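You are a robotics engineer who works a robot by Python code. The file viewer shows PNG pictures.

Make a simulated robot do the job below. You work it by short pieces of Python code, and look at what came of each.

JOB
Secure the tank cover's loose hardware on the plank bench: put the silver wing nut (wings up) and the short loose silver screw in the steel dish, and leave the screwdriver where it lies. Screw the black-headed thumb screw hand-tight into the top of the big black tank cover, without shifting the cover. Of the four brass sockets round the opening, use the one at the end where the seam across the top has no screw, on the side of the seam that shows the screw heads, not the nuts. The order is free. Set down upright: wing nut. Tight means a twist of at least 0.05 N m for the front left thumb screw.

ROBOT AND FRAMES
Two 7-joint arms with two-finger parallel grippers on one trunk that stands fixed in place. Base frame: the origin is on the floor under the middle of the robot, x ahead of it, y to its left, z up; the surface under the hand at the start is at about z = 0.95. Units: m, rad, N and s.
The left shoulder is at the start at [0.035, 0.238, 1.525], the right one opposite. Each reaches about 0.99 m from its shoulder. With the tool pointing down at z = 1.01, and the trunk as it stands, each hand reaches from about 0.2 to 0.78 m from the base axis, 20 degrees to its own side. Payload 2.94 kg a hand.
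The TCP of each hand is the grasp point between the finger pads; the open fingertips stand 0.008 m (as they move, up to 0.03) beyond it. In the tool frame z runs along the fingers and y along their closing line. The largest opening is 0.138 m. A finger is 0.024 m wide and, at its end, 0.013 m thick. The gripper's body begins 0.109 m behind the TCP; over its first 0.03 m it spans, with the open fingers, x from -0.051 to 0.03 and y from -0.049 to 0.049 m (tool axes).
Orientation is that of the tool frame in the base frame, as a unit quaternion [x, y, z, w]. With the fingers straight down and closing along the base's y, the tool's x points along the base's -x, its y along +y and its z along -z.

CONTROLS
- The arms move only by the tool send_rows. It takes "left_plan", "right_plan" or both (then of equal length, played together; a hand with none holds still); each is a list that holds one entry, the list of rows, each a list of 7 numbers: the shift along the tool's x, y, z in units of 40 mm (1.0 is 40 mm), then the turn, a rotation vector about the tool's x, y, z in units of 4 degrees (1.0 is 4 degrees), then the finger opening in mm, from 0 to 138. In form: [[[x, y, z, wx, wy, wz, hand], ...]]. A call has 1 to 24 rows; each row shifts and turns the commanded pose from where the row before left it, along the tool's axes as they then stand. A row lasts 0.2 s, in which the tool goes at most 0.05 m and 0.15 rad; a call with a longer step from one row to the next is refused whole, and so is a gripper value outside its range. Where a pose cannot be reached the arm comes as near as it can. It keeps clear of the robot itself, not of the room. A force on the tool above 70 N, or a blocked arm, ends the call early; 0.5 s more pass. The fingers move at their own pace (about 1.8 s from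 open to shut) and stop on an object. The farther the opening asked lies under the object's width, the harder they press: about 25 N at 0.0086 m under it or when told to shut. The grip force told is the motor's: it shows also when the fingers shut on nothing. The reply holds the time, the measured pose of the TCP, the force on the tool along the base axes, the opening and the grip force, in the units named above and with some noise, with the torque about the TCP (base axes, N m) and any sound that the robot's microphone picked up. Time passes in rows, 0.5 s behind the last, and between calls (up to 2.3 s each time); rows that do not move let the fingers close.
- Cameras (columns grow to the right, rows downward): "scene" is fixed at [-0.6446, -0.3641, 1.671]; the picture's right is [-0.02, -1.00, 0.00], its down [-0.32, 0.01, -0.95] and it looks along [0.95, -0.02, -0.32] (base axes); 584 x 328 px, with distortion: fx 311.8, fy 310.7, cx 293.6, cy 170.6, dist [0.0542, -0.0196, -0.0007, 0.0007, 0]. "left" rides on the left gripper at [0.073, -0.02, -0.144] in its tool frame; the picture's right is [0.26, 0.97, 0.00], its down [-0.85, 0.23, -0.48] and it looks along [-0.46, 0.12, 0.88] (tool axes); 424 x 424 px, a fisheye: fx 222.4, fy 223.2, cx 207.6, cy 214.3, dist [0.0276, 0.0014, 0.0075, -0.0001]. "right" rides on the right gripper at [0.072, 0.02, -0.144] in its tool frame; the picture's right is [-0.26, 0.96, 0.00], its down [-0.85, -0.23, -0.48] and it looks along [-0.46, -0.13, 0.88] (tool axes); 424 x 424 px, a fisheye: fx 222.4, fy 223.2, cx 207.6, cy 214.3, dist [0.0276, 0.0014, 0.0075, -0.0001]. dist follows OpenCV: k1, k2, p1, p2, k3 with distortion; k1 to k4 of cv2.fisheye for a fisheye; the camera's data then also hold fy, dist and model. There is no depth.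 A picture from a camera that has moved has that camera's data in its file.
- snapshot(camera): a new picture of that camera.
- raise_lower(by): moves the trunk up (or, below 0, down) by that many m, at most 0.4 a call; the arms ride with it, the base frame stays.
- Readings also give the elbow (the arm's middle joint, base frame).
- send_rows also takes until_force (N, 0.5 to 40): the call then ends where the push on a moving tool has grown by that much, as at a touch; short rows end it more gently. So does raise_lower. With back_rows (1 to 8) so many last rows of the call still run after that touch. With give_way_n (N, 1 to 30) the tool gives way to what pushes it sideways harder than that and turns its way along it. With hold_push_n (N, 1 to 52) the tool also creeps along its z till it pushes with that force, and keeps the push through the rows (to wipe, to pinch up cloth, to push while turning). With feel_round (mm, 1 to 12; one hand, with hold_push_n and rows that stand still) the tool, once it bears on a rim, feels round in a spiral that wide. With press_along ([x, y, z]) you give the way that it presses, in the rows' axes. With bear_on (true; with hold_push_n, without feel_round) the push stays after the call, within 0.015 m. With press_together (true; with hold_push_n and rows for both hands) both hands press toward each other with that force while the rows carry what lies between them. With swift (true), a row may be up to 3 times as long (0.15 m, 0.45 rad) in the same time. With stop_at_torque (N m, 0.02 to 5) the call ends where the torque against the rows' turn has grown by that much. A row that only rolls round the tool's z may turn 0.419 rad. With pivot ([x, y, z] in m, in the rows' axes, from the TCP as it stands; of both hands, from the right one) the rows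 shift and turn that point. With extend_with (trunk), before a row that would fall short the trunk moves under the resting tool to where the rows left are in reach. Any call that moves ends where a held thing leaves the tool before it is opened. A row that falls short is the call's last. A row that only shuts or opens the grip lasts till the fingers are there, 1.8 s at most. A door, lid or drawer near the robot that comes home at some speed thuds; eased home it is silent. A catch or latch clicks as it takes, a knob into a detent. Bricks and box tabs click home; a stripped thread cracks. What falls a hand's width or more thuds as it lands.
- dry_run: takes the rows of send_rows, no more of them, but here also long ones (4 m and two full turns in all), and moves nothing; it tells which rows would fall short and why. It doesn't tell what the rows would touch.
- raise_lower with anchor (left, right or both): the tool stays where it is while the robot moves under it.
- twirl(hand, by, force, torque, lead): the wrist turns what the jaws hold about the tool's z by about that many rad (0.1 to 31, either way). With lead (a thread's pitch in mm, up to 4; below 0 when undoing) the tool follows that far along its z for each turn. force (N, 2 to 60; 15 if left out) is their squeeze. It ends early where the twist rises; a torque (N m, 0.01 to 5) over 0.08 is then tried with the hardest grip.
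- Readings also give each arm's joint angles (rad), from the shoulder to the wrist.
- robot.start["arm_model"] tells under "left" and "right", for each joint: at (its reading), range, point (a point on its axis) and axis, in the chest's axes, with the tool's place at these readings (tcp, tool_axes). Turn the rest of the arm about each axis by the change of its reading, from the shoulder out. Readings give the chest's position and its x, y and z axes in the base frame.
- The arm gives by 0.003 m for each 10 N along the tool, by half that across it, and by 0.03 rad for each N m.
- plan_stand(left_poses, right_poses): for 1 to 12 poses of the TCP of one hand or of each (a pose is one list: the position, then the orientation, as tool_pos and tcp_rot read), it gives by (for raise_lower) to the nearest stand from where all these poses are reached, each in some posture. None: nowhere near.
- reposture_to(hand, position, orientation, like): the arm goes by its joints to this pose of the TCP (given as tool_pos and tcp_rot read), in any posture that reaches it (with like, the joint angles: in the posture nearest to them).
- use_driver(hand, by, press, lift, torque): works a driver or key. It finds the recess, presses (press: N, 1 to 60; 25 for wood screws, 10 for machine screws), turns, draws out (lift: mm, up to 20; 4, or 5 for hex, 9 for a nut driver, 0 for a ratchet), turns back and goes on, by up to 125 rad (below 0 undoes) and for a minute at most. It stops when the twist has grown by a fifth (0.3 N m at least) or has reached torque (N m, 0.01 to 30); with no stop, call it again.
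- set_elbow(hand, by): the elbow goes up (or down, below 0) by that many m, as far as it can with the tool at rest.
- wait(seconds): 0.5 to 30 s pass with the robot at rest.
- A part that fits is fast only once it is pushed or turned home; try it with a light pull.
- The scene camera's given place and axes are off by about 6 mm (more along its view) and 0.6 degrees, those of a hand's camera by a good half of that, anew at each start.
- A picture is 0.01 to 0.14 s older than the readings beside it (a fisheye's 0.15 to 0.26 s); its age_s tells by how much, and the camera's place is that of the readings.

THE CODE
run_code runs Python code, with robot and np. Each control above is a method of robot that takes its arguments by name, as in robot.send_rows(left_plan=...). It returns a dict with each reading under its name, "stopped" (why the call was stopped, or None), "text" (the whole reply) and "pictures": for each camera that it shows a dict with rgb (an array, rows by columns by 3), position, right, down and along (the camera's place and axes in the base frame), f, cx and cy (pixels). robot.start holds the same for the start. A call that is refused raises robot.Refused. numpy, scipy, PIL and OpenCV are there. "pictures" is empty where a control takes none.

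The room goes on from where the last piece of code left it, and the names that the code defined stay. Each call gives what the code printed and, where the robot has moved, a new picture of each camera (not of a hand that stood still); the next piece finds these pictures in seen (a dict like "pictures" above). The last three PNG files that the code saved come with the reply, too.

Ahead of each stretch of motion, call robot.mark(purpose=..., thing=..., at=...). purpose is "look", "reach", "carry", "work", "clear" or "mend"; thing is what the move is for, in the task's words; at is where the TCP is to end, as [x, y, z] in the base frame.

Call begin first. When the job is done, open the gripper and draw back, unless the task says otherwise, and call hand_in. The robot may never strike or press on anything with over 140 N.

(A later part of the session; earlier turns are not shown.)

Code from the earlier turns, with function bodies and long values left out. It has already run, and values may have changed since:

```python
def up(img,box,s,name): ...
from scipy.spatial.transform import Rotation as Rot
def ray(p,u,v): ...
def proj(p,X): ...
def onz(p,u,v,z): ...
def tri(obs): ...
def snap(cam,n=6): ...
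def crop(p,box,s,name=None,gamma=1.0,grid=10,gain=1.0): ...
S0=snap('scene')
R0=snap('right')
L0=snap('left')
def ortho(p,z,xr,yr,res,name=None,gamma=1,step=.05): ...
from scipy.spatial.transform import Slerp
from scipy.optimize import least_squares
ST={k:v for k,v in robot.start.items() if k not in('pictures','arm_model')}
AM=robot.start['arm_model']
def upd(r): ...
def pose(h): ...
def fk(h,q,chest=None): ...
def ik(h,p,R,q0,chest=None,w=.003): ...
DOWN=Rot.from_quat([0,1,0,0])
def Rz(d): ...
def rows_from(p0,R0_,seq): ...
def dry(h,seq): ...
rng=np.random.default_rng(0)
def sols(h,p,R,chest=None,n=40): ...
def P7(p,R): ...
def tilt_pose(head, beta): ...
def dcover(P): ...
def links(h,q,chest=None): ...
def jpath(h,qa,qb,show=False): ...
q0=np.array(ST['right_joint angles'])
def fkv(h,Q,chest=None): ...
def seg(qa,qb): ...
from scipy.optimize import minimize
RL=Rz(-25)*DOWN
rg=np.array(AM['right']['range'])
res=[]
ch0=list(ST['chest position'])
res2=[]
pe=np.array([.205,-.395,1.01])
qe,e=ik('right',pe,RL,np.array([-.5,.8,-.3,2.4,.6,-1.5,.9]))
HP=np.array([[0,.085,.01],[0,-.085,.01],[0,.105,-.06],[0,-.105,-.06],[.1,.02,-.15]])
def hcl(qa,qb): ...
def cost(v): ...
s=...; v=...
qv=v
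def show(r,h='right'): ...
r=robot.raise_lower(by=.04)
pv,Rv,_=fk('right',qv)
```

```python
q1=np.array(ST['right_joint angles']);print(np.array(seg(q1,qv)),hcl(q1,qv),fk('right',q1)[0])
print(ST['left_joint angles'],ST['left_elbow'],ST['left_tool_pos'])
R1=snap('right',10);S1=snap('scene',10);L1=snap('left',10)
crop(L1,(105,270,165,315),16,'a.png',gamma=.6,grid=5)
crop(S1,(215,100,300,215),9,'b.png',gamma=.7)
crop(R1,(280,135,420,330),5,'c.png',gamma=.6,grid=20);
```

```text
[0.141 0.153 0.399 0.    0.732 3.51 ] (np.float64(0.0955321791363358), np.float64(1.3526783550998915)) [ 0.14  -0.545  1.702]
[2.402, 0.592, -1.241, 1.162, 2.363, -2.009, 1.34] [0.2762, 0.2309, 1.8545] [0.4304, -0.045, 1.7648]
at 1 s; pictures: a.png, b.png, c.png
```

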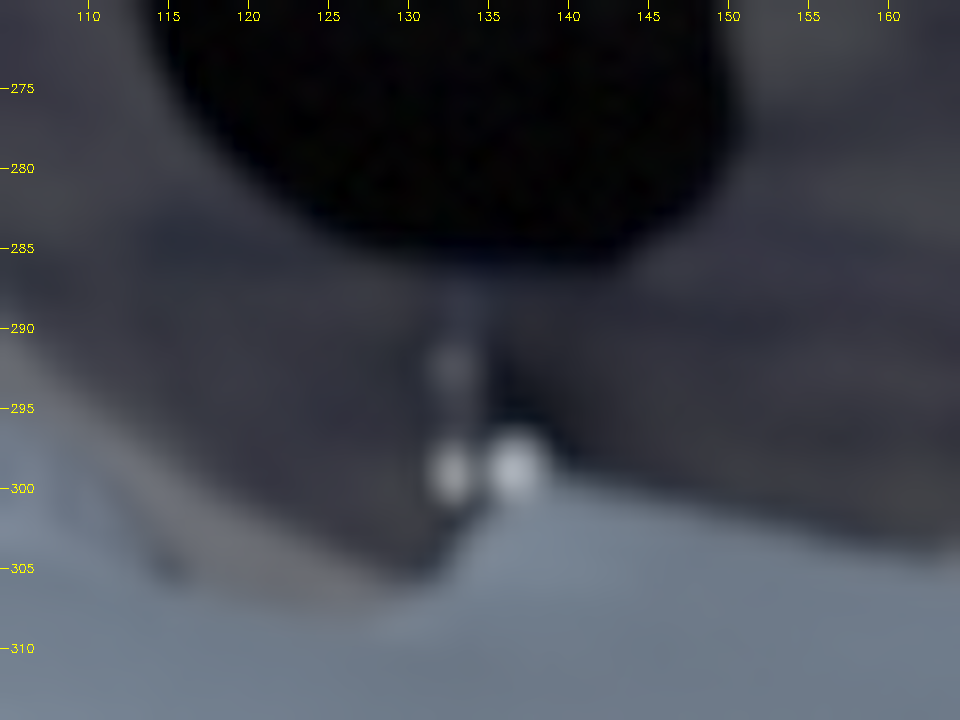

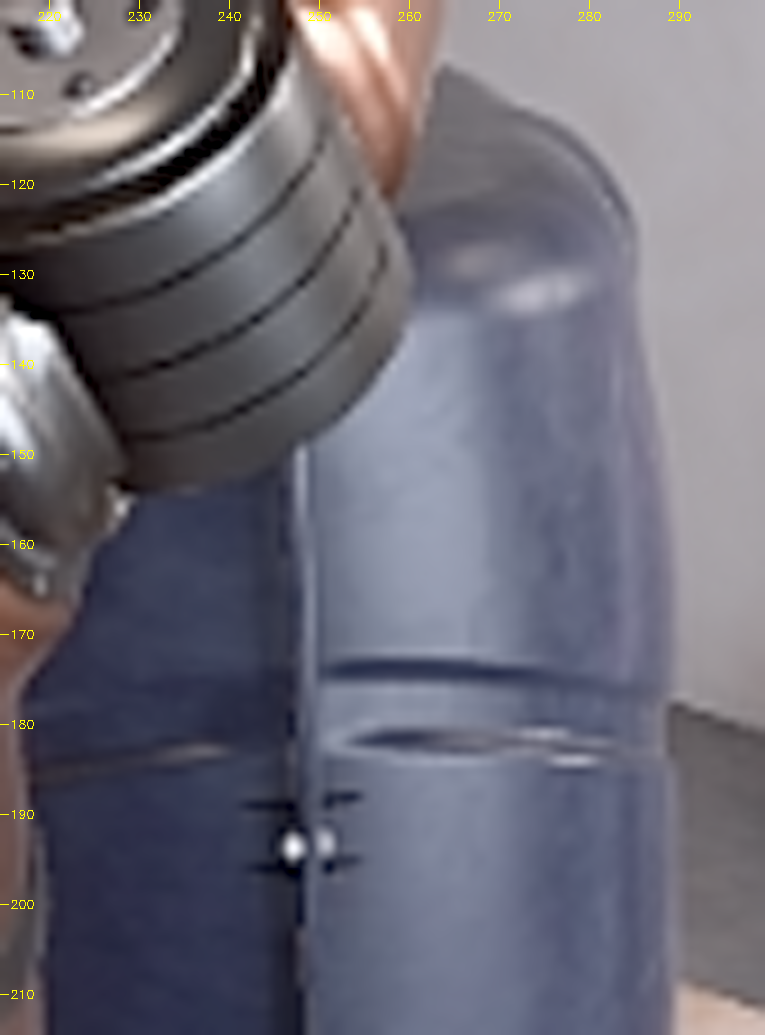

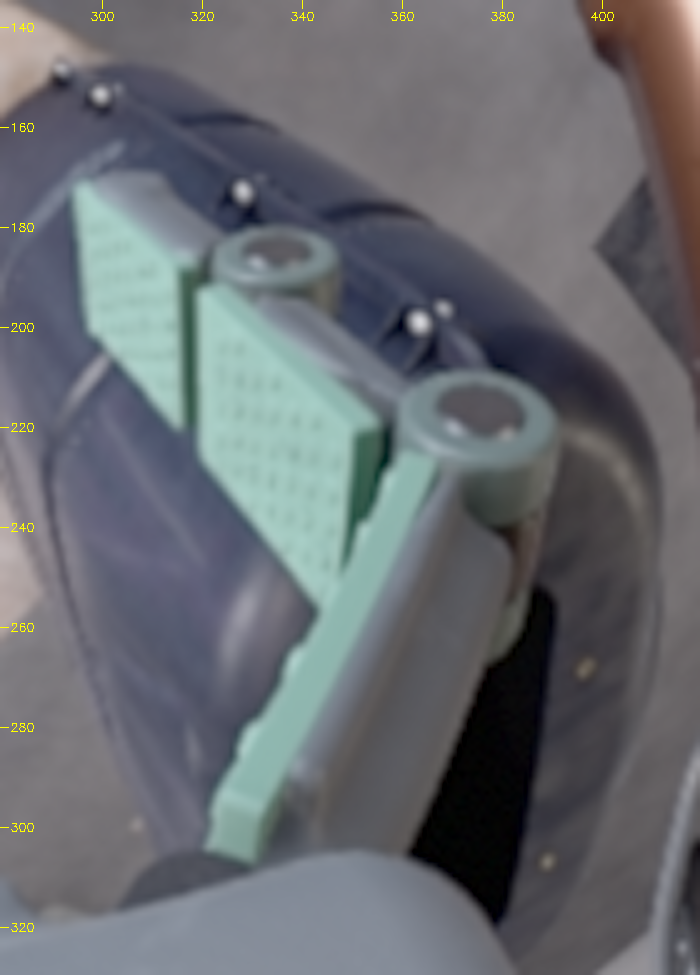

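```python
def jac(h,q):
    Q=np.vstack([q,q+1e-5*np.eye(7)]);T,R,_=fkv(h,Q)
    return np.vstack([((T[1:]-T[0])/1e-5).T,(Rot.from_matrix(R[1:]@R[0].T).as_rotvec()/1e-5).T])
def manifold(h,q,step=.15,n=25):
    p,R,_=fk(h,q);rg=np.array(AM[h]['range']);out=[q]
    n0=np.linalg.svd(jac(h,q))[2][-1]
    for sg in (1,-1):
        x=q.copy();d=sg*n0
        for i in range(n):
            nn=np.linalg.svd(jac(h,x))[2][-1];d=nn*np.sign(nn@d);x=x+step*d
            for k in range(3):
                a,B,_=fk(h,x);x=x+np.linalg.pinv(jac(h,x))@np.r_[p-a,(R*B.inv()).as_rotvec()]
            if (x<rg[:,0]).any() or (x>rg[:,1]).any(): break
            out.append(x.copy()) if sg==1 else out.insert(0,x.copy())
    return out
for x in manifold('right',qv,.25): print(x,fk('right',x)[2][3],np.array(seg(q1,x))[:4])
print(robot.plan_stand(right_poses=[P7(pv,Rv)])['text'])
seq=[(*fk('right',q)[:2],138) for q in np.linspace(q1,qv,25)[1:]]
print(dry('right',seq)['text'])
seq=[(*fk('right',q)[:2],138) for q in np.r_[np.linspace(q1,qv,13)[1:],np.linspace(qv,qe,13)[1:]]]
print(dry('right',seq)['text'])
print(robot.plan_stand(right_poses=[P7(pe,RL)])['text'])
```

```text
[-1.002  1.834  0.076  1.683  0.62   1.736 -0.901] [ 0.01  -0.613  1.619] [0.141 0.153 0.399 0.   ]
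[-0.873  1.749  0.032  1.68   0.555  1.682 -0.825] [-0.009 -0.618  1.597] [0.142 0.146 0.399 0.   ]
[-0.766  1.623  0.052  1.668  0.451  1.614 -0.705] [-0.034 -0.62   1.56 ] [0.14  0.136 0.399 0.   ]
[-0.677  1.492  0.098  1.651  0.332  1.558 -0.574] [-0.053 -0.618  1.518] [0.135 0.127 0.399 0.   ]
[-0.594  1.365  0.156  1.631  0.207  1.521 -0.438] [-0.064 -0.612  1.475] [0.13  0.118 0.399 0.   ]
[-0.514  1.243  0.22   1.61   0.077  1.504 -0.3  ] [-0.068 -0.601  1.431] [0.124 0.111 0.399 0.   ]
[-0.434  1.126  0.292  1.587 -0.055  1.505 -0.163] [-0.064 -0.587  1.389] [0.118 0.105 0.399 0.   ]
[-0.352  1.013  0.371  1.565 -0.187  1.525 -0.027] [-0.054 -0.571  1.35 ] [0.112 0.092 0.399 0.   ]
[-0.267  0.907  0.457  1.543 -0.318  1.561  0.104] [-0.036 -0.551  1.314] [0.107 0.079 0.399 0.   ]
[-0.178  0.806  0.551  1.523 -0.445  1.614  0.229] [-0.013 -0.531  1.284] [0.101 0.067 0.399 0.   ]
[-0.084  0.713  0.654  1.505 -0.569  1.682  0.348] [ 0.016 -0.509  1.259] [0.096 0.059 0.399 0.   ]
[ 0.015  0.628  0.763  1.49  -0.687  1.762  0.459] [ 0.05  -0.487  1.241] [0.092 0.056 0.393 0.   ]
[ 0.12   0.553  0.881  1.477 -0.8    1.854  0.562] [ 0.086 -0.465  1.23 ] [0.09  0.042 0.382 0.   ]
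[ 0.23   0.49   1.004  1.466 -0.908  1.954  0.657] [ 0.125 -0.445  1.226] [0.09  0.029 0.377 0.   ]
by: 0.0
every row is in reach
every row is in reach
by: 0.0
at 1 s; pictures: scene
```

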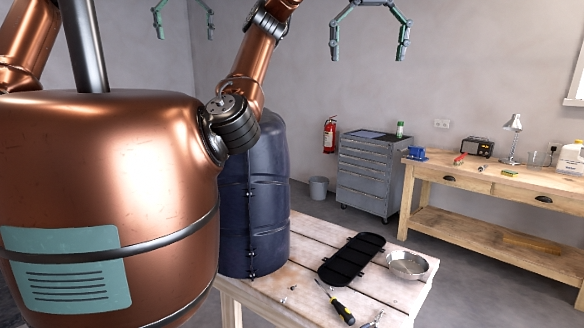

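```python
def bez(P,n):
    from math import comb
    P=np.array(P);k=len(P)-1;s=np.linspace(0,1,n)[:,None]
    return sum(comb(k,i)*s**i*(1-s)**(k-i)*P[i] for i in range(k+1))
def pstats(Q):
    T,R,p=fkv('right',Q)
    L=np.concatenate([p[:,3],p[:,4],(p[:,4]+p[:,5])/2,p[:,5],(p[:,5]+T)/2,T]);cl=dcover(L).min()
    X=(T[:,None]+np.einsum('nij,kj->nki',R,HP)).reshape(-1,3)
    ln=np.linalg.norm(np.diff(T,axis=0),axis=1).sum();ro=np.linalg.norm(np.diff(R,axis=0),axis=(1,2)).sum()/1.414
    return np.array([ln,ro,cl,dcover(X).min(),T[:,2].min(),np.min(np.minimum(Q-rg[:,0],rg[:,1]-Q)[2:-2])])
def cost(v):
    ln,ro,cl,hc,zm,m=pstats(bez([q1,v[:7],v[7:],qe],25))
    return ln+.3*ro+30*(max(0,.175-cl)+max(0,.1-hc)+max(0,1.008-zm)+max(0,.12-m))+.01*np.sum(np.diff([q1,v[:7],v[7:],qe],axis=0)**2)
v=np.r_[q1+(qe-q1)/3,q1+(qe-q1)*2/3]
for k in range(5):
    s=minimize(cost,v,method='Nelder-Mead',options=dict(maxfev=4000,adaptive=True));v=s.x
Q=bez([q1,v[:7],v[7:],qe],21);print(s.fun,pstats(Q));VB=v
T,R,p=fkv('right',Q)
for i in range(21): print(Q[i],T[i],R[i][:,2],'el',p[i,3],'wr',p[i,5])
seq=[(T[i],Rot.from_matrix(R[i]),138) for i in range(1,21)]
print(dry('right',seq)['text'])
for a in (80,-80): print(a,dry('right',seq+[(pe,RL*Rz(a),138)])['text'])
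```

```text
3.6387381371806597 [1.375 6.071 0.176 0.098 1.012 0.188]
[2.119 0.565 0.906 1.887 0.648 2.005 0.637] [ 0.14  -0.545  1.702] [ 0.001 -0.001 -1.   ] el [ 0.333 -0.296  1.791] wr [ 0.14  -0.545  1.959]
[2.031 0.707 1.211 1.853 0.609 1.549 0.516] [ 0.054 -0.647  1.609] [-0.386  0.036 -0.922] el [ 0.334 -0.361  1.762] wr [ 0.153 -0.657  1.846]
[1.919 0.809 1.474 1.83  0.577 1.121 0.412] [-0.01  -0.733  1.538] [-0.657 -0.053 -0.752] el [ 0.334 -0.409  1.724] wr [ 0.159 -0.719  1.731]
[1.786 0.875 1.696 1.819 0.55  0.723 0.323] [-0.049 -0.807  1.485] [-0.798 -0.231 -0.557] el [ 0.334 -0.443  1.68 ] wr [ 0.156 -0.748  1.628]
[1.636 0.91  1.876 1.817 0.528 0.354 0.25 ] [-0.068 -0.869  1.449] [-0.824 -0.44  -0.358] el [ 0.333 -0.468  1.632] wr [ 0.144 -0.756  1.541]
[1.472 0.919 2.017 1.824 0.511 0.013 0.193] [-0.074 -0.915  1.428] [-0.755 -0.633 -0.169] el [ 0.329 -0.485  1.58 ] wr [ 0.12  -0.753  1.471]
[ 1.297  0.905  2.117  1.84   0.499 -0.298  0.15 ] [-0.073 -0.946  1.417] [-0.614 -0.789 -0.004] el [ 0.319 -0.497  1.524] wr [ 0.085 -0.743  1.418]
[ 1.114  0.873  2.179  1.863  0.49  -0.579  0.123] [-0.068 -0.961  1.413] [-0.423 -0.898  0.116] el [ 0.302 -0.504  1.466] wr [ 0.04  -0.73   1.383]
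[ 0.926  0.827  2.203  1.892  0.485 -0.832  0.11 ] [-0.063 -0.964  1.411] [-0.207 -0.963  0.171] el [ 0.276 -0.507  1.408] wr [-0.01  -0.716  1.367]
[ 0.737  0.773  2.189  1.926  0.483 -1.055  0.111] [-0.056 -0.957  1.41 ] [ 0.006 -0.988  0.152] el [ 0.238 -0.506  1.353] wr [-0.058 -0.703  1.371]
[ 0.549  0.713  2.138  1.965  0.484 -1.249  0.126] [-0.049 -0.943  1.407] [ 0.19  -0.98   0.062] el [ 0.191 -0.501  1.306] wr [-0.098 -0.691  1.391]
[ 0.366  0.653  2.051  2.007  0.487 -1.414  0.155] [-0.038 -0.925  1.402] [ 0.323 -0.943 -0.083] el [ 0.137 -0.493  1.268] wr [-0.121 -0.682  1.423]
[ 0.192  0.597  1.929  2.052  0.492 -1.549  0.197] [-0.021 -0.904  1.393] [ 0.396 -0.882 -0.256] el [ 0.081 -0.483  1.242] wr [-0.123 -0.678  1.459]
[ 0.028  0.549  1.772  2.099  0.499 -1.654  0.253] [ 0.004 -0.882  1.378] [ 0.411 -0.803 -0.431] el [ 0.025 -0.471  1.227] wr [-0.102 -0.676  1.489]
[-0.121  0.514  1.581  2.146  0.506 -1.73   0.321] [ 0.038 -0.857  1.354] [ 0.385 -0.712 -0.588] el [-0.025 -0.46   1.223] wr [-0.061 -0.674  1.505]
[-0.252  0.496  1.356  2.194  0.515 -1.776  0.402] [ 0.082 -0.825  1.318] [ 0.336 -0.614 -0.714] el [-0.068 -0.451  1.226] wr [-0.004 -0.667  1.502]
[-0.363  0.499  1.099  2.24   0.523 -1.792  0.495] [ 0.135 -0.78   1.27 ] [ 0.283 -0.511 -0.812] el [-0.102 -0.447  1.234] wr [ 0.062 -0.648  1.478]
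[-0.45   0.528  0.81   2.284  0.532 -1.779  0.601] [ 0.188 -0.715  1.21 ] [ 0.236 -0.4   -0.885] el [-0.125 -0.449  1.246] wr [ 0.127 -0.612  1.437]
[-0.51   0.588  0.49   2.325  0.54  -1.736  0.718] [ 0.23  -0.625  1.141] [ 0.189 -0.276 -0.942] el [-0.138 -0.459  1.26 ] wr [ 0.182 -0.554  1.384]
[-0.539  0.681  0.138  2.363  0.547 -1.663  0.847] [ 0.243 -0.512  1.072] [ 0.121 -0.137 -0.983] el [-0.141 -0.478  1.277] wr [ 0.212 -0.477  1.325]
[-0.535  0.814 -0.243  2.396  0.552 -1.56   0.987] [ 0.206 -0.395  1.012] [ 0.001  0.    -1.   ] el [-0.132 -0.506  1.3  ] wr [ 0.205 -0.395  1.269]
every row is in reach
80 every row is in reach
-80 every row is in reach
at 1 s; pictures: scene
```

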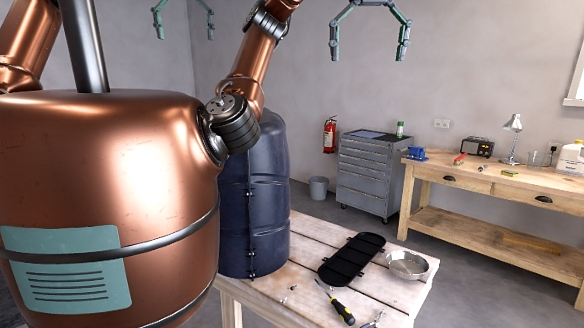

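```python
import time
p1,Rr1=pose('right')
def arc(pm,tv,n=20):
    T=bez([p1,2*np.array(pm)-(p1+pe)/2,pe],n+1);out=[]
    for i in range(1,n+1):
        s=i/n;out.append((T[i],Rot.from_rotvec(np.array(tv)*4*s*(1-s))*Rz(-25*s)*DOWN,138))
    return out
def ok(seq): return dry('right',seq)['text'].startswith('every')
t0=time.time()
for pm in [[.15,-.75,1.35],[.05,-.85,1.35],[.2,-.88,1.35]]:
    for tv in [[0,0,0],[-.6,0,0],[-.6,.4,0],[-1.0,.3,0],[-.6,-.4,0]]:
        seq=arc(pm,tv);t=dry('right',seq)['text']
        if t.startswith('every'): print(pm,tv,'OK',[ok(seq+[(pe,RL*Rz(a),138)]) for a in (80,-80)])
        else: print(pm,tv,t[28:150])
print(time.time()-t0)
```

```text
[0.15, -0.75, 1.35] [0, 0, 0] OK [True, True]
[0.15, -0.75, 1.35] [-0.6, 0, 0] OK [True, True]
[0.15, -0.75, 1.35] [-0.6, 0.4, 0] OK [True, True]
[0.15, -0.75, 1.35] [-1.0, 0.3, 0] OK [True, True]
[0.15, -0.75, 1.35] [-0.6, -0.4, 0] OK [True, True]
[0.05, -0.85, 1.35] [0, 0, 0] OK [True, True]
[0.05, -0.85, 1.35] [-0.6, 0, 0] OK [True, True]
[0.05, -0.85, 1.35] [-0.6, 0.4, 0] OK [True, True]
[0.05, -0.85, 1.35] [-1.0, 0.3, 0] OK [True, True]
[0.05, -0.85, 1.35] [-0.6, -0.4, 0]  row 17, 18, 19, 20 (row 17: joint 3, 5 at its end (1 is at the shoulder); short by 0.042 m and 0.07 rad; another posture 
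[0.2, -0.88, 1.35] [0, 0, 0] OK [True, True]
[0.2, -0.88, 1.35] [-0.6, 0, 0] OK [True, True]
[0.2, -0.88, 1.35] [-0.6, 0.4, 0] OK [True, True]
[0.2, -0.88, 1.35] [-1.0, 0.3, 0] OK [True, True]
[0.2, -0.88, 1.35] [-0.6, -0.4, 0] OK [True, True]
13.633291244506836
at 1 s; pictures: scene
```

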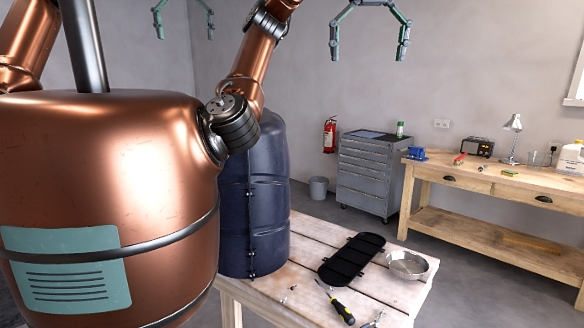

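```python
import re
def short(t):
    if t.startswith('every'): return 'OK'
    m=re.search(r'\(row (\d+): (.*?)short by ([\d.]+) m and ([\d.]+) rad',t)
    return (m.group(1)+' '+m.group(2).replace('(1 is at the shoulder)','').replace('at its end','')+m.group(3)+' '+m.group(4)) if m else t
def probe(seq):
    p,R,g=seq[-1];w=p-R.apply([0,0,.257]);out=[]
    for tv in [[0,-1.2,0],[0,1.2,0],[-1.2,0,0]]:
        Rt=Rot.from_rotvec(tv)*R;out.append(short(dry('right',seq+[(w+Rt.apply([0,0,.257]),Rt,g)])['text']))
    out.append(short(dry('right',seq+[(p,R*Rz(179),g)])['text']));out.append(short(dry('right',seq+[(p,R*Rz(-179),g)])['text']))
    return out
T,R,p=fkv('right',Q);seqB=[(T[i],Rot.from_matrix(R[i]),138) for i in range(1,21)]
print('bez',probe(seqB))
seq=[(*fk('right',q)[:2],138) for q in np.r_[np.linspace(q1,qv,12)[1:],np.linspace(qv,qe,12)[1:]]]
print('two',probe(seq))
for pm in [[.15,-.75,1.35],[.05,-.85,1.35],[.2,-.88,1.35],[.05,-1.0,1.35]]:
    for tv in [[0,0,0],[-.6,0,0],[-.6,.4,0],[-1.0,.3,0],[-1.3,.5,0]]:
        print(pm,tv,probe(arc(pm,tv)))
```

```text
bez ['OK', '21 joint 4, 6  ; 0.159 0.646', 'OK', "21 the arm would meet the robot's body; 0.0 0.192", 'OK']
two ['OK', '23 joint 5, 7  ; 0.289 1.204', '23 joint 5, 7  ; 0.289 1.204', '23 joint 5, 7  ; 0.002 3.124', 'OK']
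[0.15, -0.75, 1.35] [0, 0, 0] ['OK', 'OK', 'OK', '21 joint 2, 3, 7  ; 0.001 1.414', 'OK']
[0.15, -0.75, 1.35] [-0.6, 0, 0] ['21 joint 2, 3, 5  ; 0.218 0.908', '21 joint 3, 4  ; 0.205 0.838', '21 joint 2, 3  ; 0.264 1.1', '21 joint 2, 3, 7  ; 0.001 1.571', 'OK']
[0.15, -0.75, 1.35] [-0.6, 0.4, 0] ['21 joint 2, 3, 5  ; 0.218 0.908', '21 joint 3, 4  ; 0.205 0.838', '21 joint 2, 3  ; 0.264 1.1', '21 joint 2, 3, 7  ; 0.001 1.571', 'OK']
[0.15, -0.75, 1.35] [-1.0, 0.3, 0] ['OK', 'OK', 'OK', '21 joint 2, 3, 7  ; 0.001 1.414', 'OK']
[0.15, -0.75, 1.35] [-1.3, 0.5, 0] ['21 joint 2, 3, 5  ; 0.216 0.908', '21 joint 3, 4  ; 0.195 0.803', '21 joint 2, 3  ; 0.264 1.1', '21 joint 2, 3, 7  ; 0.001 1.571', 'OK']
[0.05, -0.85, 1.35] [0, 0, 0] ['OK', 'OK', 'OK', '21 joint 2, 3, 7  ; 0.001 1.414', 'OK']
[0.05, -0.85, 1.35] [-0.6, 0, 0] ['21 joint 2, 3, 5  ; 0.216 0.908', '21 joint 3, 4  ; 0.196 0.803', '21 joint 2, 3  ; 0.264 1.1', '21 joint 2, 3, 7  ; 0.001 1.571', 'OK']
[0.05, -0.85, 1.35] [-0.6, 0.4, 0] ['OK', 'OK', 'OK', '21 joint 2, 3, 7  ; 0.001 1.414', 'OK']
[0.05, -0.85, 1.35] [-1.0, 0.3, 0] ['OK', 'OK', 'OK', '21 joint 2, 3, 7  ; 0.001 1.414', 'OK']
[0.05, -0.85, 1.35] [-1.3, 0.5, 0] ['OK', 'OK', 'OK', '21 joint 2, 3, 7  ; 0.001 1.414', 'OK']
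[0.2, -0.88, 1.35] [0, 0, 0] ['21 joint 2, 3, 5  ; 0.216 0.908', '21 joint 3, 4  ; 0.196 0.803', '21 joint 2, 3  ; 0.264 1.1', '21 joint 2, 3, 7  ; 0.001 1.571', 'OK']
[0.2, -0.88, 1.35] [-0.6, 0, 0] ['OK', 'OK', 'OK', '21 joint 2, 3, 7  ; 0.001 1.414', 'OK']
[0.2, -0.88, 1.35] [-0.6, 0.4, 0] ['21 joint 2, 3, 5  ; 0.216 0.908', '21 joint 3, 4  ; 0.196 0.803', '21 joint 2, 3  ; 0.264 1.1', '21 joint 2, 3, 7  ; 0.001 1.571', 'OK']
[0.2, -0.88, 1.35] [-1.0, 0.3, 0] ['21 joint 2, 3, 5  ; 0.216 0.908', '21 joint 3, 4  ; 0.196 0.803', '21 joint 2, 3  ; 0.264 1.1', '21 joint 2, 3, 7  ; 0.001 1.571', 'OK']
[0.2, -0.88, 1.35] [-1.3, 0.5, 0] ['21 joint 2, 3, 5  ; 0.216 0.908', '21 joint 3, 4  ; 0.196 0.803', '21 joint 2, 3  ; 0.264 1.1', '21 joint 2, 3, 7  ; 0.001 1.571', 'OK']
[0.05, -1.0, 1.35] [0, 0, 0] ['7 the arm is stretched; 0.034 0.017', '7 the arm is stretched; 0.034 0.017', '7 the arm is stretched; 0.034 0.017', '7 the arm is stretched; 0.034 0.017', '7 the arm is stretched; 0.034 0.017']
[0.05, -1.0, 1.35] [-0.6, 0, 0] ['21 joint 2, 3, 5  ; 0.218 0.908', '21 joint 3, 4  ; 0.195 0.803', '21 joint 2, 3  ; 0.251 1.065', '21 joint 2, 3, 7  ; 0.001 1.571', 'OK']
[0.05, -1.0, 1.35] [-0.6, 0.4, 0] ['OK', 'OK', 'OK', '21 joint 2, 3, 7  ; 0.001 1.414', 'OK']
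[0.05, -1.0, 1.35] [-1.0, 0.3, 0] ['OK', 'OK', 'OK', '21 joint 2, 3, 7  ; 0.001 1.414', 'OK']
[0.05, -1.0, 1.35] [-1.3, 0.5, 0] ['OK', 'OK', 'OK', '21 joint 2, 3, 7  ; 0.001 1.414', 'OK']
at 1 s; pictures: scene
```

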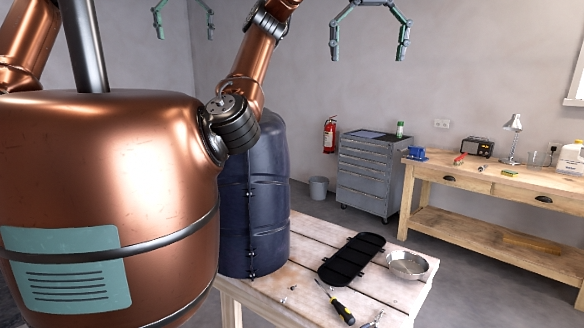

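```python
def variant(k,n):
    Q=bez([q1,VB[:7],VB[7:],qe],n);T,R,p=fkv('right',Q);out=[]
    for i in range(n):
        s=i/(n-1);Rn=Rz(-25*s)*DOWN;Ri=Rot.from_matrix(R[i]);w=T[i]-Ri.apply([0,0,.257])
        Rk=Rot.from_rotvec(k*(Ri*Rn.inv()).as_rotvec())*Rn
        out.append((w+Rk.apply([0,0,.257]),Rk,138+(40-138)*s))
    return out
def nrows(seq): return sum(max(np.linalg.norm(b[0]-a[0])/.048,(b[1]*a[1].inv()).magnitude()/.145) for a,b in zip(seq[:-1],seq[1:]))
for k in [1,.85,.7,.55,.4]:
    s=variant(k,23);print(k,round(nrows(s),1),short(dry('right',s[1:])['text']),probe(s[1:]))
```

```text
1 46.0 OK ['OK', '23 joint 4, 6  ; 0.148 0.611', 'OK', "23 the arm would meet the robot's body; 0.0 0.192", 'OK']
0.85 47.1 OK ['OK', '23 joint 4, 6  ; 0.143 0.593', 'OK', "23 the arm would meet the robot's body; 0.0 0.192", 'OK']
0.7 48.9 OK ['OK', '23 joint 4, 6  ; 0.139 0.576', 'OK', "23 the arm would meet the robot's body; 0.0 0.192", 'OK']
0.55 51.7 OK ['OK', '23 joint 4, 6  ; 0.137 0.576', 'OK', "23 the arm would meet the robot's body; 0.0 0.192", 'OK']
0.4 47.1 OK ['23 joint 2, 3, 5  ; 0.217 0.908', '23 joint 3, 4  ; 0.195 0.803', '23 joint 2, 3  ; 0.265 1.1', '23 joint 2, 3, 7  ; 0.001 1.571', 'OK']
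at 1 s; pictures: scene
```

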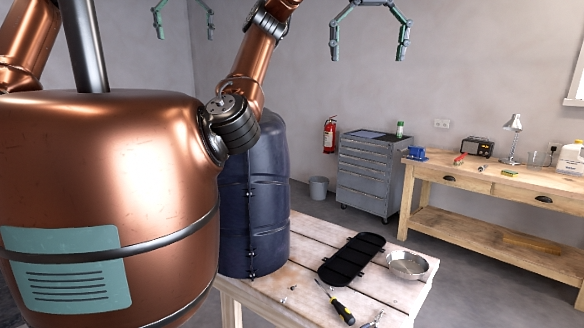

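```python
def resample(seq,n=None,dl=.048,da=.145,ease=True):
    d=np.array([max(np.linalg.norm(np.array(b[0])-a[0])/dl,(b[1]*a[1].inv()).magnitude()/da,1e-6) for a,b in zip(seq[:-1],seq[1:])]);c=np.r_[0,np.cumsum(d)]
    if n is None: n=max(1,int(np.ceil(c[-1]+(1.0 if ease else 0))))
    w=np.ones(n)
    if ease and n>2: w[0]=w[-1]=.5
    t=np.clip(np.cumsum(w)/w.sum()*c[-1],0,c[-1])
    Pp=np.array([s[0] for s in seq]);sl=Slerp(c,Rot.from_quat([s[1].as_quat() for s in seq]));G=[s[2] for s in seq]
    return [(np.array([np.interp(x,c,Pp[:,j]) for j in range(3)]),sl(x),float(np.interp(x,c,G))) for x in t]
full=variant(1,201);rs=resample(full,48,ease=True)
rows=rows_from(full[0][0],full[0][1],rs);A=np.array(rows)
print(np.linalg.norm(A[:,:3],axis=1).max()*.04,np.radians(np.linalg.norm(A[:,3:6],axis=1).max()*4))
robot.mark(purpose='reach',thing='silver wing nut',at=[float(a) for a in pe])
r=robot.send_rows(right_plan=[rows[:24]]);show(r)
print(rs[23][0],rs[23][1].as_quat())
rest=rs[24:];print(dry('right',rest)['text']);print(probe(rest[1:]))
```

```text
0.04703377305365412 0.1420810734036644
stopped: None | t 7.3
  tool_pos [-0.0577, -0.9543, 1.4088]
  tcp_rot [0.654, 0.066, -0.048, 0.752]
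  force [-0.4, 0.1, 0.4]
  moment [0.01, 0.0, 0.0]
  finger_gap 0.0928
  gripper_force 0.1
  joint angles [0.653, 0.716, 2.147, 1.939, 0.482, -1.049, 0.185]
  elbow [0.2223, -0.4946, 1.3259]
  chest [0.0007, -0.0008, 1.5293]
  right joints allow a turn about the tool's z of : [4.014, -6.283]
[-0.055 -0.954  1.409] [ 0.652  0.068 -0.046  0.754]
every row is in reach
['OK', 'OK', 'OK', "24 the arm would meet the robot's body; 0.0 0.192", 'OK']
at 7 s; pictures: scene, right
```

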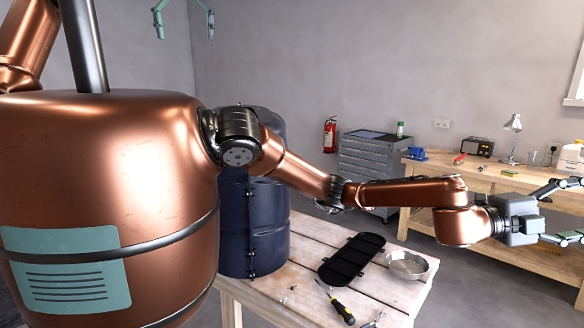

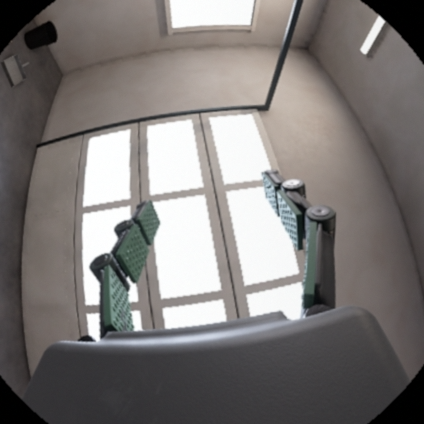

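```python
S2=snap('scene',10)
r=robot.send_rows(right_plan=[rows[24:]]);show(r)
R2=snap('right',10);S3=snap('scene',10)
crop(R2,(60,0,400,330),3,'a.png',grid=20)
crop(S2,(205,90,295,140),12,'b.png',gamma=.7)
ortho(R2,.928,(.15,.36),(-.56,-.27),.0003,'c.png',step=.02);
```

```text
stopped: None | t 12.8
  tool_pos [0.2042, -0.3945, 1.0129]
  tcp_rot [0.217, 0.976, 0.0, 0.001]
  force [-0.5, 0.2, 0.3]
  moment [0.01, 0.03, 0.0]
  finger_gap 0.04
  gripper_force 0.1
  joint angles [-0.382, -0.07, 0.218, 2.323, 0.037, -1.955, 0.112]
  elbow [-0.0887, -0.2267, 1.1728]
  chest [0.0003, -0.0016, 1.5283]
  right joints allow a turn about the tool's z of : [0.0, -4.538]
at 13 s; pictures: scene, right, a.png, b.png, c.png
```

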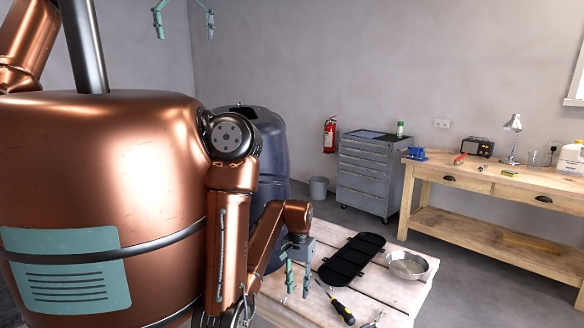

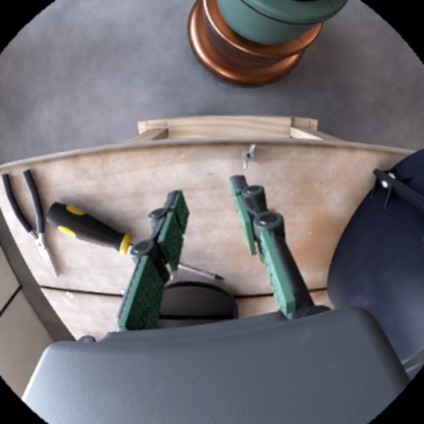

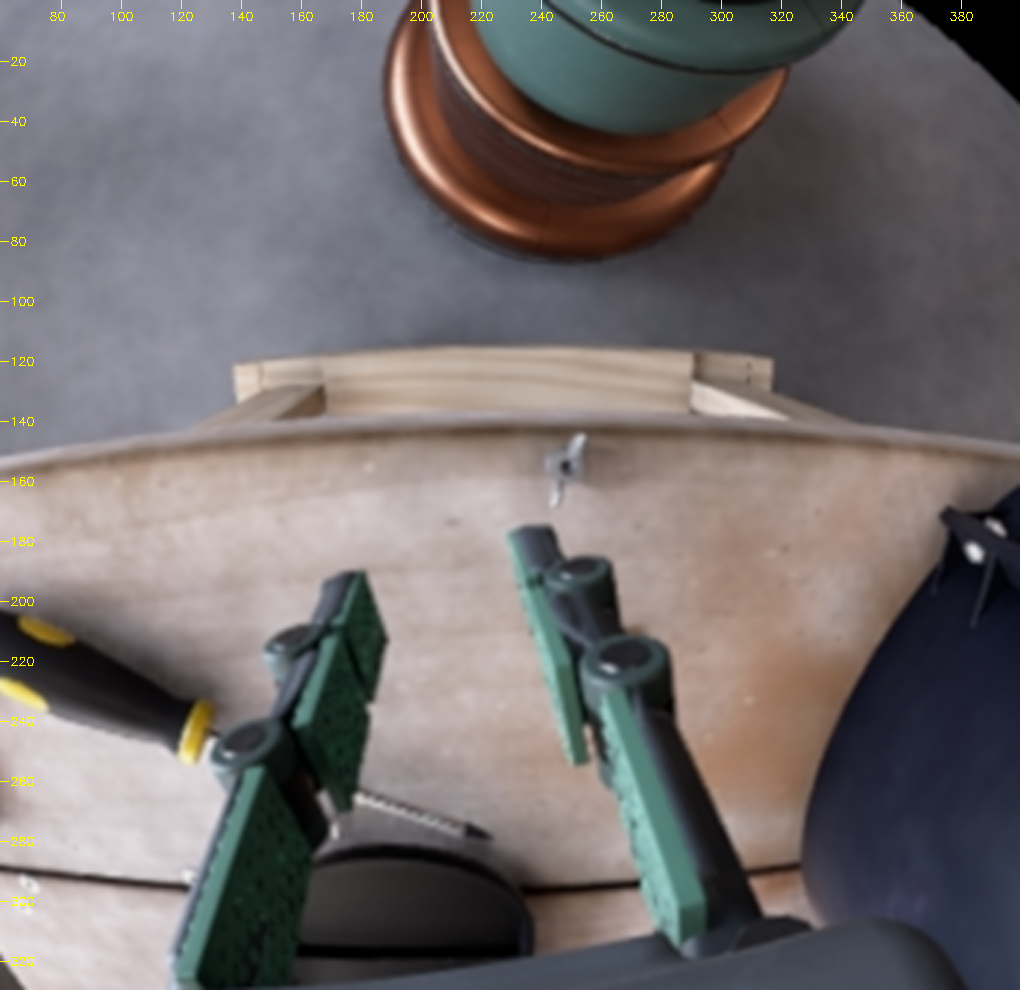

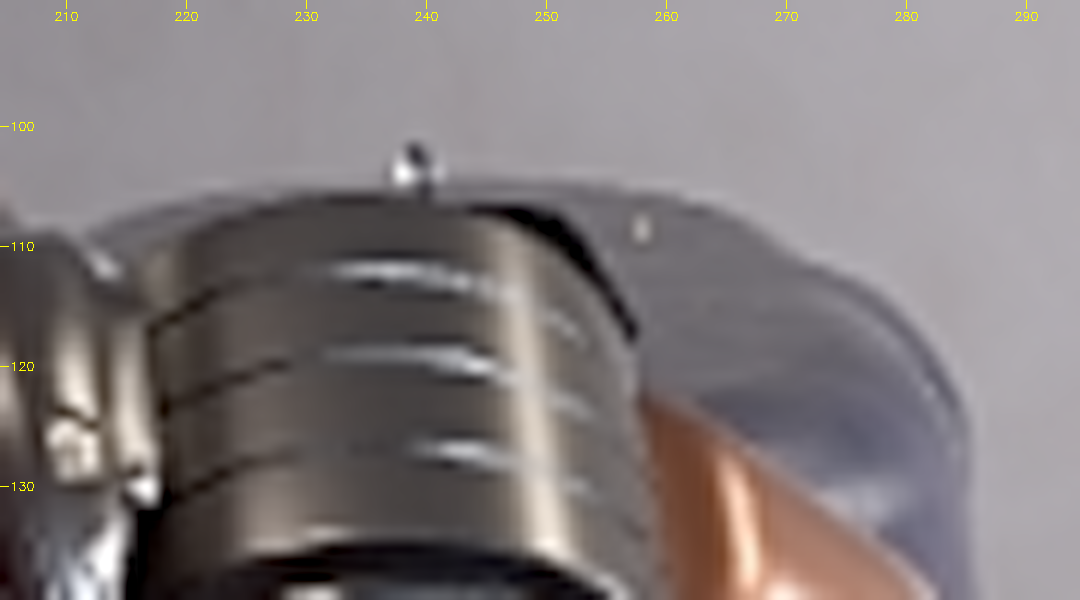

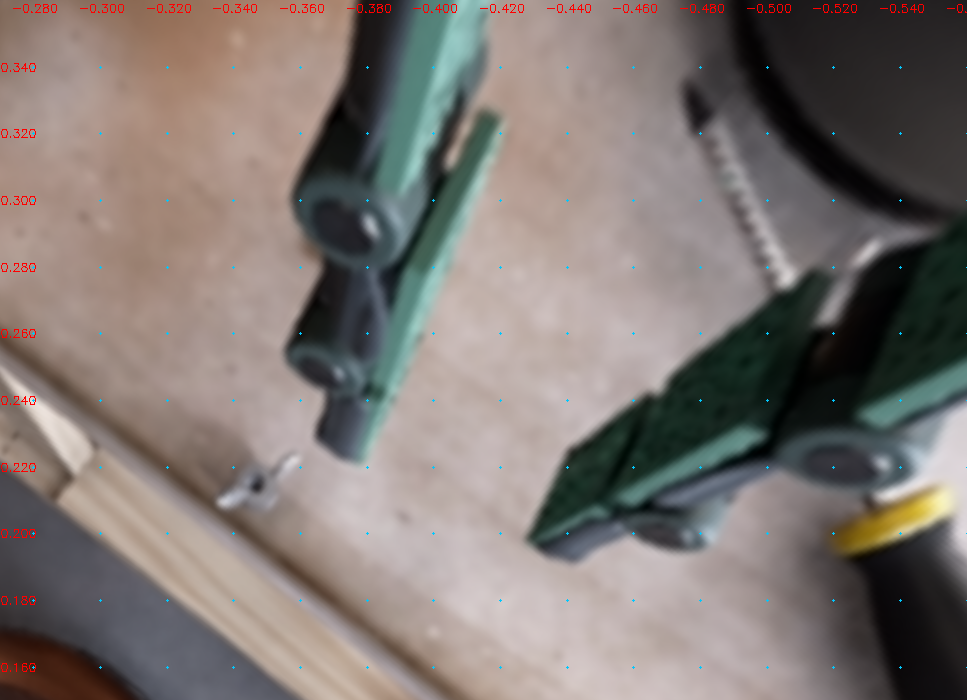

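```python
crop(R2,(365,160,415,215),18,'a.png',gamma=.8,grid=5)
crop(S3,(270,255,345,315),14,'b.png',grid=5)
crop(R2,(155,135,275,225),9,'c.png',grid=5)
print(tri([(R2,248,155),(S3,283,300.3),(R0,263,129)]))
print(tri([(R2,223.5,278.5),(S0,314,278),(R0,241,158.8)]))
print(tri([(R2,125,243.5),(S0,332.5,298.5),(R0,221.7,135.6)]))
print(tri([(R2,384.5,183.5),(S0,253.5,274.5),(R0,294.8,151)]))
p,R=pose('right')
for y in (.02,-.02):
    for z in (.02,.028):
        X=p+R.apply([.012,y,z]);print(y,z,proj(R2,X),proj(S3,X))
```

```text
(array([ 0.215, -0.343,  0.927]), [0.0038, 0.0012, 0.0033])
(array([ 0.309, -0.456,  0.949]), [0.0076, 0.0072, 0.0012])
(array([ 0.196, -0.508,  0.954]), [0.0057, 0.006, 0.0038])
(array([ 0.327, -0.232,  0.952]), [0.0066, 0.006, 0.0013])
0.02 0.02 [228.189 181.212] [291.597 286.025]
0.02 0.028 [227.345 177.875] [291.604 288.088]
-0.02 0.02 [179.509 193.602] [303.006 289.485]
-0.02 0.028 [180.592 189.845] [302.986 291.573]
at 13 s; pictures: a.png, b.png, c.png
```

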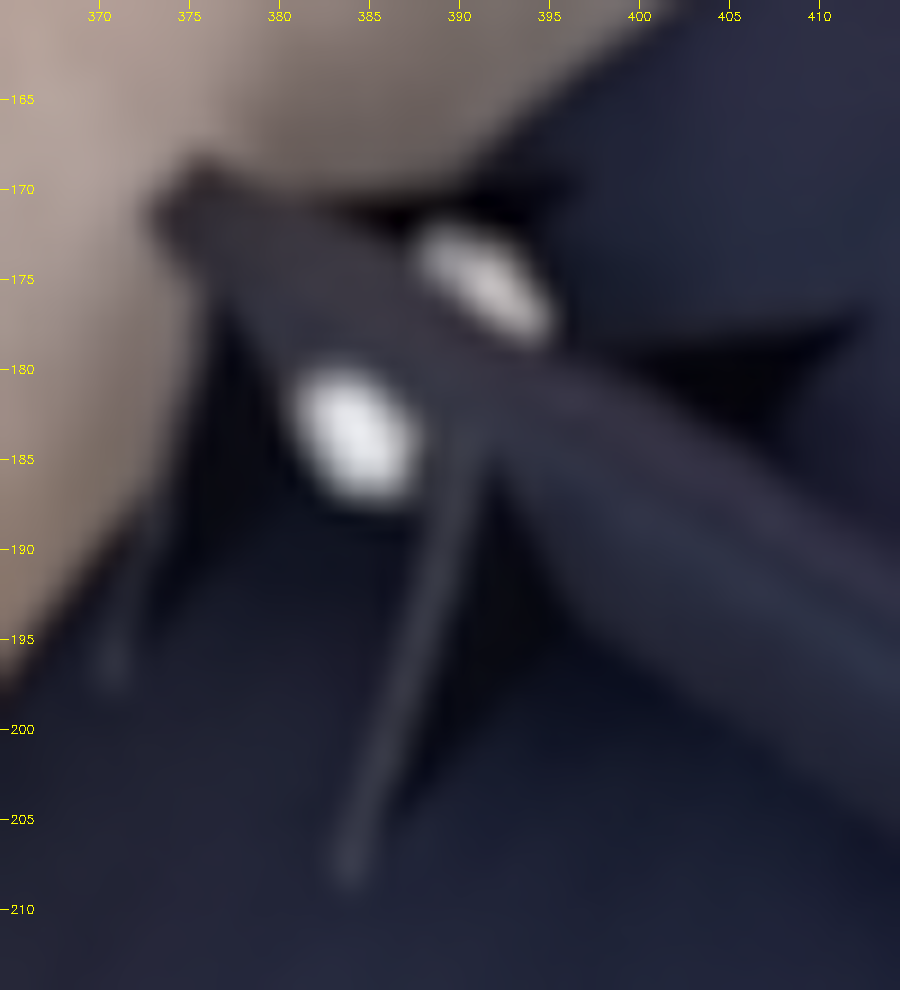

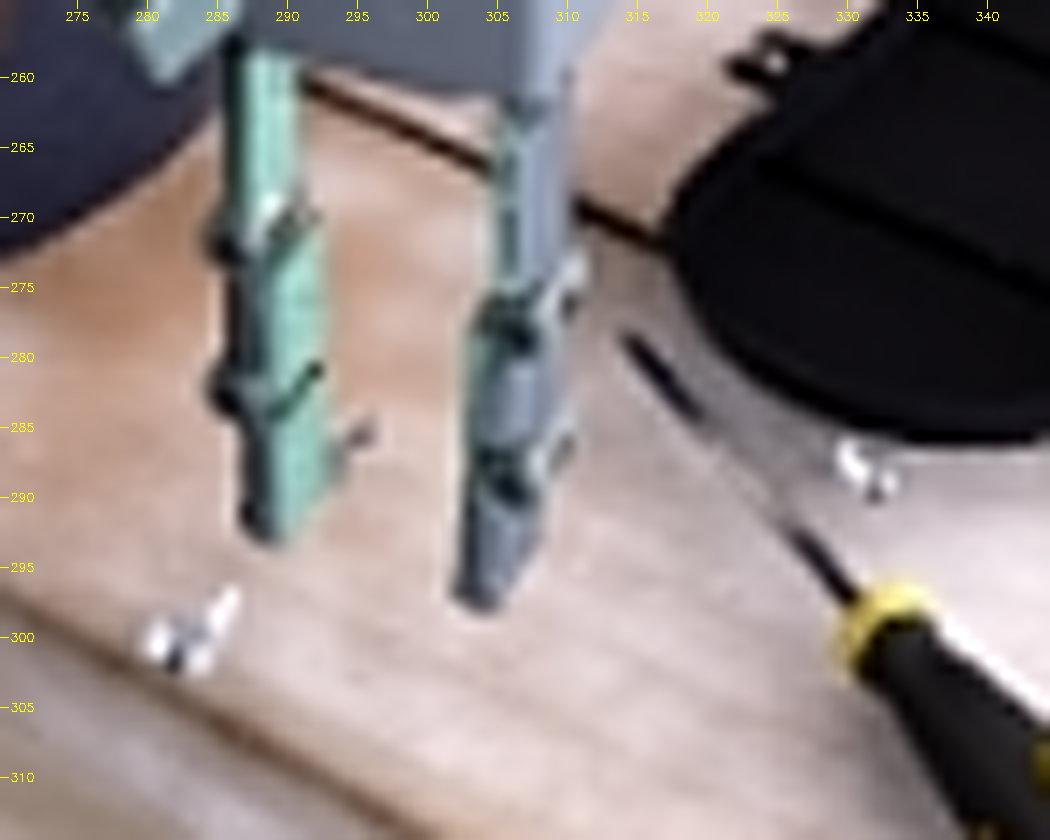

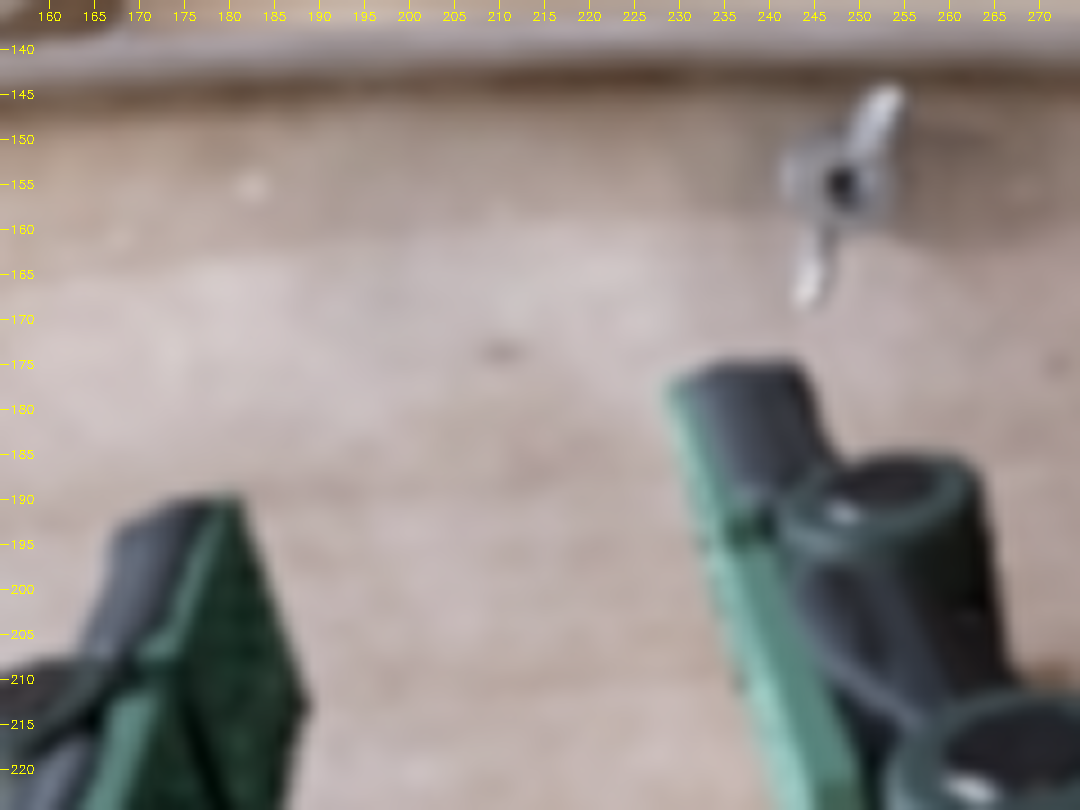

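```python
def corr(p,c):
    q=dict(p);M=np.c_[p['right'],p['down'],p['along']];U,_,Vt=np.linalg.svd(M);M=U@Vt
    q['position']=np.array(p['position'])+M@c[:3];M2=M@Rot.from_rotvec(c[3:]).as_matrix()
    q['right'],q['down'],q['along']=M2.T;return q
for a in (S0,S1,S2,S3): a['cam']='scene'
for a in (R0,R1,R2): a['cam']='right'
for a in (L0,L1): a['cam']='left'
CI={'scene':0,'right':1,'left':2}
pR2,RR2=pose('right')
OBS={'wing':[(R2,248,155,.7),(S3,283,300.5,1),(R0,263,129,1),(L0,148.5,50,1.2)],
'sdtip':[(R2,223.5,278.5,1),(S0,314,278.3,.7),(R0,241,158.8,.8)],
'collar':[(R2,125,243.5,1.5),(S0,332.5,299,1),(R0,221.7,135.6,.7),(L0,110,42.6,.7)],
'seam1':[(R2,384.4,183.6,.7),(S0,253.5,274.5,.5),(R0,294.8,151,.7)],
'seam2':[(S0,252.7,253.3,.5),(R0,303,156,.5)],
'seam3':[(S0,250.6,193.2,.5),(R1,328,172.7,.5)],
'thumb':[(S0,291.8,287.6,.6),(R0,259,144.7,.5)],
'screw':[(S0,331.5,288,1),(R0,226,152.5,1)],
'corner':[(S0,439.5,259.5,1),(R0,136.5,217.5,1),(L0,21,93.5,1)],
'sockFR':[(S0,258,108.5,.5),(L0,95.5,266,.5),(R1,307,299.3,.7)],
'sockNL':[(L0,152.2,193.3,.5),(R1,396.7,268.2,.5)],
'sockFL':[(L0,156,273.5,.5),(R1,389,306.8,.5)]}
KN=[(R2,pR2+RR2.apply([.012,.02,.028]),228.7,177.2,.8),(R2,pR2+RR2.apply([.012,-.02,.028]),181.2,189.5,.8),
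(S3,pR2+RR2.apply([.012,.02,.028]),290.3,293.6,.7),(S3,pR2+RR2.apply([.012,-.02,.028]),301.7,297.2,.7)]
def BA(verbose=True):
    names=list(OBS);X0=np.array([tri([o[:3] for o in OBS[n]])[0] for n in names])
    sg=np.r_[[.005,.005,.009],[.009]*3,[.003]*3,[.006]*3,[.003]*3,[.006]*3]
    def f(x):
        C=x[:18].reshape(3,6);X=x[18:].reshape(-1,3);out=[x[:18]/sg];cc={}
        def g(p):
            if id(p) not in cc: cc[id(p)]=corr(p,C[CI[p['cam']]])
            return cc[id(p)]
        for n,Xi in zip(names,X):
            for p,u,v,s in OBS[n]: out.append((proj(g(p),Xi)-[u,v])/s)
        for p,Xk,u,v,s in KN: out.append((proj(g(p),Xk)-[u,v])/s)
        return np.concatenate(out)
    s=least_squares(f,np.r_[np.zeros(18),X0.ravel()],x_scale=.001)
    sd=np.sqrt(np.diag(np.linalg.inv(s.jac.T@s.jac)))
    C=s.x[:18].reshape(3,6);X=dict(zip(names,s.x[18:].reshape(-1,3)))
    if verbose:
        print('rms',np.sqrt(np.mean(s.fun**2)),'max',np.abs(s.fun).max());print(C)
        for n,e in zip(names,sd[18:].reshape(-1,3)): print(n,X[n],e)
    return C,X
np.set_printoptions(precision=4)
CC,XX=BA()
def cp(p): return corr(p,CC[CI[p['cam']]])
for z in (.95,.955,.96): print(z,onz(cp(R2),248,155,z),onz(cp(R2),253.5,145,z+.006),onz(cp(R2),244,168.3,z+.006))
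```

```text
rms 4.580188580480715 max 22.207578641072054
[[-0.0278 -0.0378  0.0972 -0.0525  0.0314  0.006 ]
 [-0.0031 -0.0037 -0.0037 -0.0242  0.0155 -0.0413]
 [-0.0075 -0.0114  0.0123  0.0039  0.0131 -0.0131]]
wing [ 0.2041 -0.3474  0.9559] [0.0019 0.0009 0.0051]
sdtip [ 0.3181 -0.457   0.9528] [0.0035 0.0021 0.0041]
collar [ 0.1995 -0.5054  0.9691] [0.0018 0.0021 0.0033]
seam1 [ 0.3026 -0.2414  0.9817] [0.0033 0.002  0.0038]
seam2 [ 0.3167 -0.2433  1.0536] [0.0034 0.0019 0.0039]
seam3 [ 0.3128 -0.241   1.2767] [0.0028 0.0019 0.0032]
thumb [ 0.2796 -0.3741  0.939 ] [0.0036 0.0019 0.0048]
screw [ 0.29   -0.5087  0.923 ] [0.006  0.003  0.0078]
corner [ 0.47   -0.9751  0.9066] [0.006  0.0059 0.0077]
sockFR [ 0.8246 -0.2667  1.4038] [0.0061 0.0028 0.0044]
sockNL [ 0.5062 -0.1169  1.5288] [0.0029 0.0022 0.0032]
sockFL [ 0.6707 -0.0847  1.5372] [0.0051 0.0028 0.0038]
0.95 [ 0.2056 -0.3475  0.95  ] [ 0.1988 -0.3379  0.956 ] [ 0.2124 -0.3579  0.956 ]
0.955 [ 0.2041 -0.3475  0.955 ] [ 0.1974 -0.338   0.961 ] [ 0.2106 -0.3576  0.961 ]
0.96 [ 0.2025 -0.3474  0.96  ] [ 0.1959 -0.3382  0.966 ] [ 0.2088 -0.3573  0.966 ]
at 13 s; pictures: none, as the robot has not moved
```

```python
OBS['sockFR']=OBS['sockFR'][:2]
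CC,XX=BA()
for z in (.95,.955,.96): print(z,onz(cp(R2),248,155,z),onz(cp(R2),253.5,145,z+.006),onz(cp(R2),244,168.3,z+.006))
a=ortho(cp(R2),.953,(.15,.36),(-.56,-.27),.0003,'a.png',step=.02)
b=ortho(cp(S1),.953,(.15,.36),(-.56,-.27),.0003,'b.png',step=.02)
b=ortho(cp(R0),.953,(.15,.36),(-.56,-.27),.0003,'c.png',step=.02)
for yaw in [-40,-56,124]:
    seq=[([.205,-.36,1.01],Rz((yaw-25)/2)*DOWN,30),([.205,-.347,1.0],Rz(yaw)*DOWN,30),([.205,-.347,.98],Rz(yaw)*DOWN,30)]
    print(yaw,dry('right',seq)['text'])
```

```text
rms 0.3632625375068433 max 1.1527972616673698
[[ 0.0007 -0.0032  0.0033  0.0104  0.0012 -0.0046]
 [-0.0004  0.001   0.0003  0.0033 -0.0015 -0.0032]
 [-0.0013  0.0015 -0.0001 -0.0051 -0.0027 -0.0016]]
wing [ 0.2064 -0.3477  0.9529] [0.0017 0.0009 0.0049]
sdtip [ 0.3048 -0.4556  0.9632] [0.0031 0.002  0.0038]
collar [ 0.1949 -0.5074  0.9653] [0.0018 0.0021 0.0032]
seam1 [ 0.3165 -0.24    0.9721] [0.0034 0.0021 0.0038]
seam2 [ 0.3147 -0.2405  1.0604] [0.0033 0.002  0.0036]
seam3 [ 0.3136 -0.24    1.2883] [0.0027 0.002  0.0031]
thumb [ 0.2653 -0.3762  0.9563] [0.0033 0.0019 0.0044]
screw [ 0.2651 -0.5112  0.9544] [0.0054 0.0029 0.0069]
corner [ 0.443  -0.9673  0.9494] [0.0056 0.0054 0.0069]
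sockFR [ 0.7472 -0.2321  1.5127] [0.0063 0.003  0.0047]
sockNL [ 0.5311 -0.1203  1.511 ] [0.0031 0.0022 0.0033]
sockFL [ 0.7223 -0.0866  1.5114] [0.0056 0.0029 0.0041]
0.95 [ 0.2072 -0.3478  0.95  ] [ 0.2011 -0.3381  0.956 ] [ 0.2134 -0.3584  0.956 ]
0.955 [ 0.2058 -0.3478  0.955 ] [ 0.1997 -0.3383  0.961 ] [ 0.2117 -0.3581  0.961 ]
0.96 [ 0.2043 -0.3477  0.96  ] [ 0.1984 -0.3385  0.966 ] [ 0.2101 -0.3578  0.966 ]
-40 every row is in reach
-56 every row is in reach
124 every row is in reach
at 13 s; pictures: scene, a.png, b.png, c.png
```

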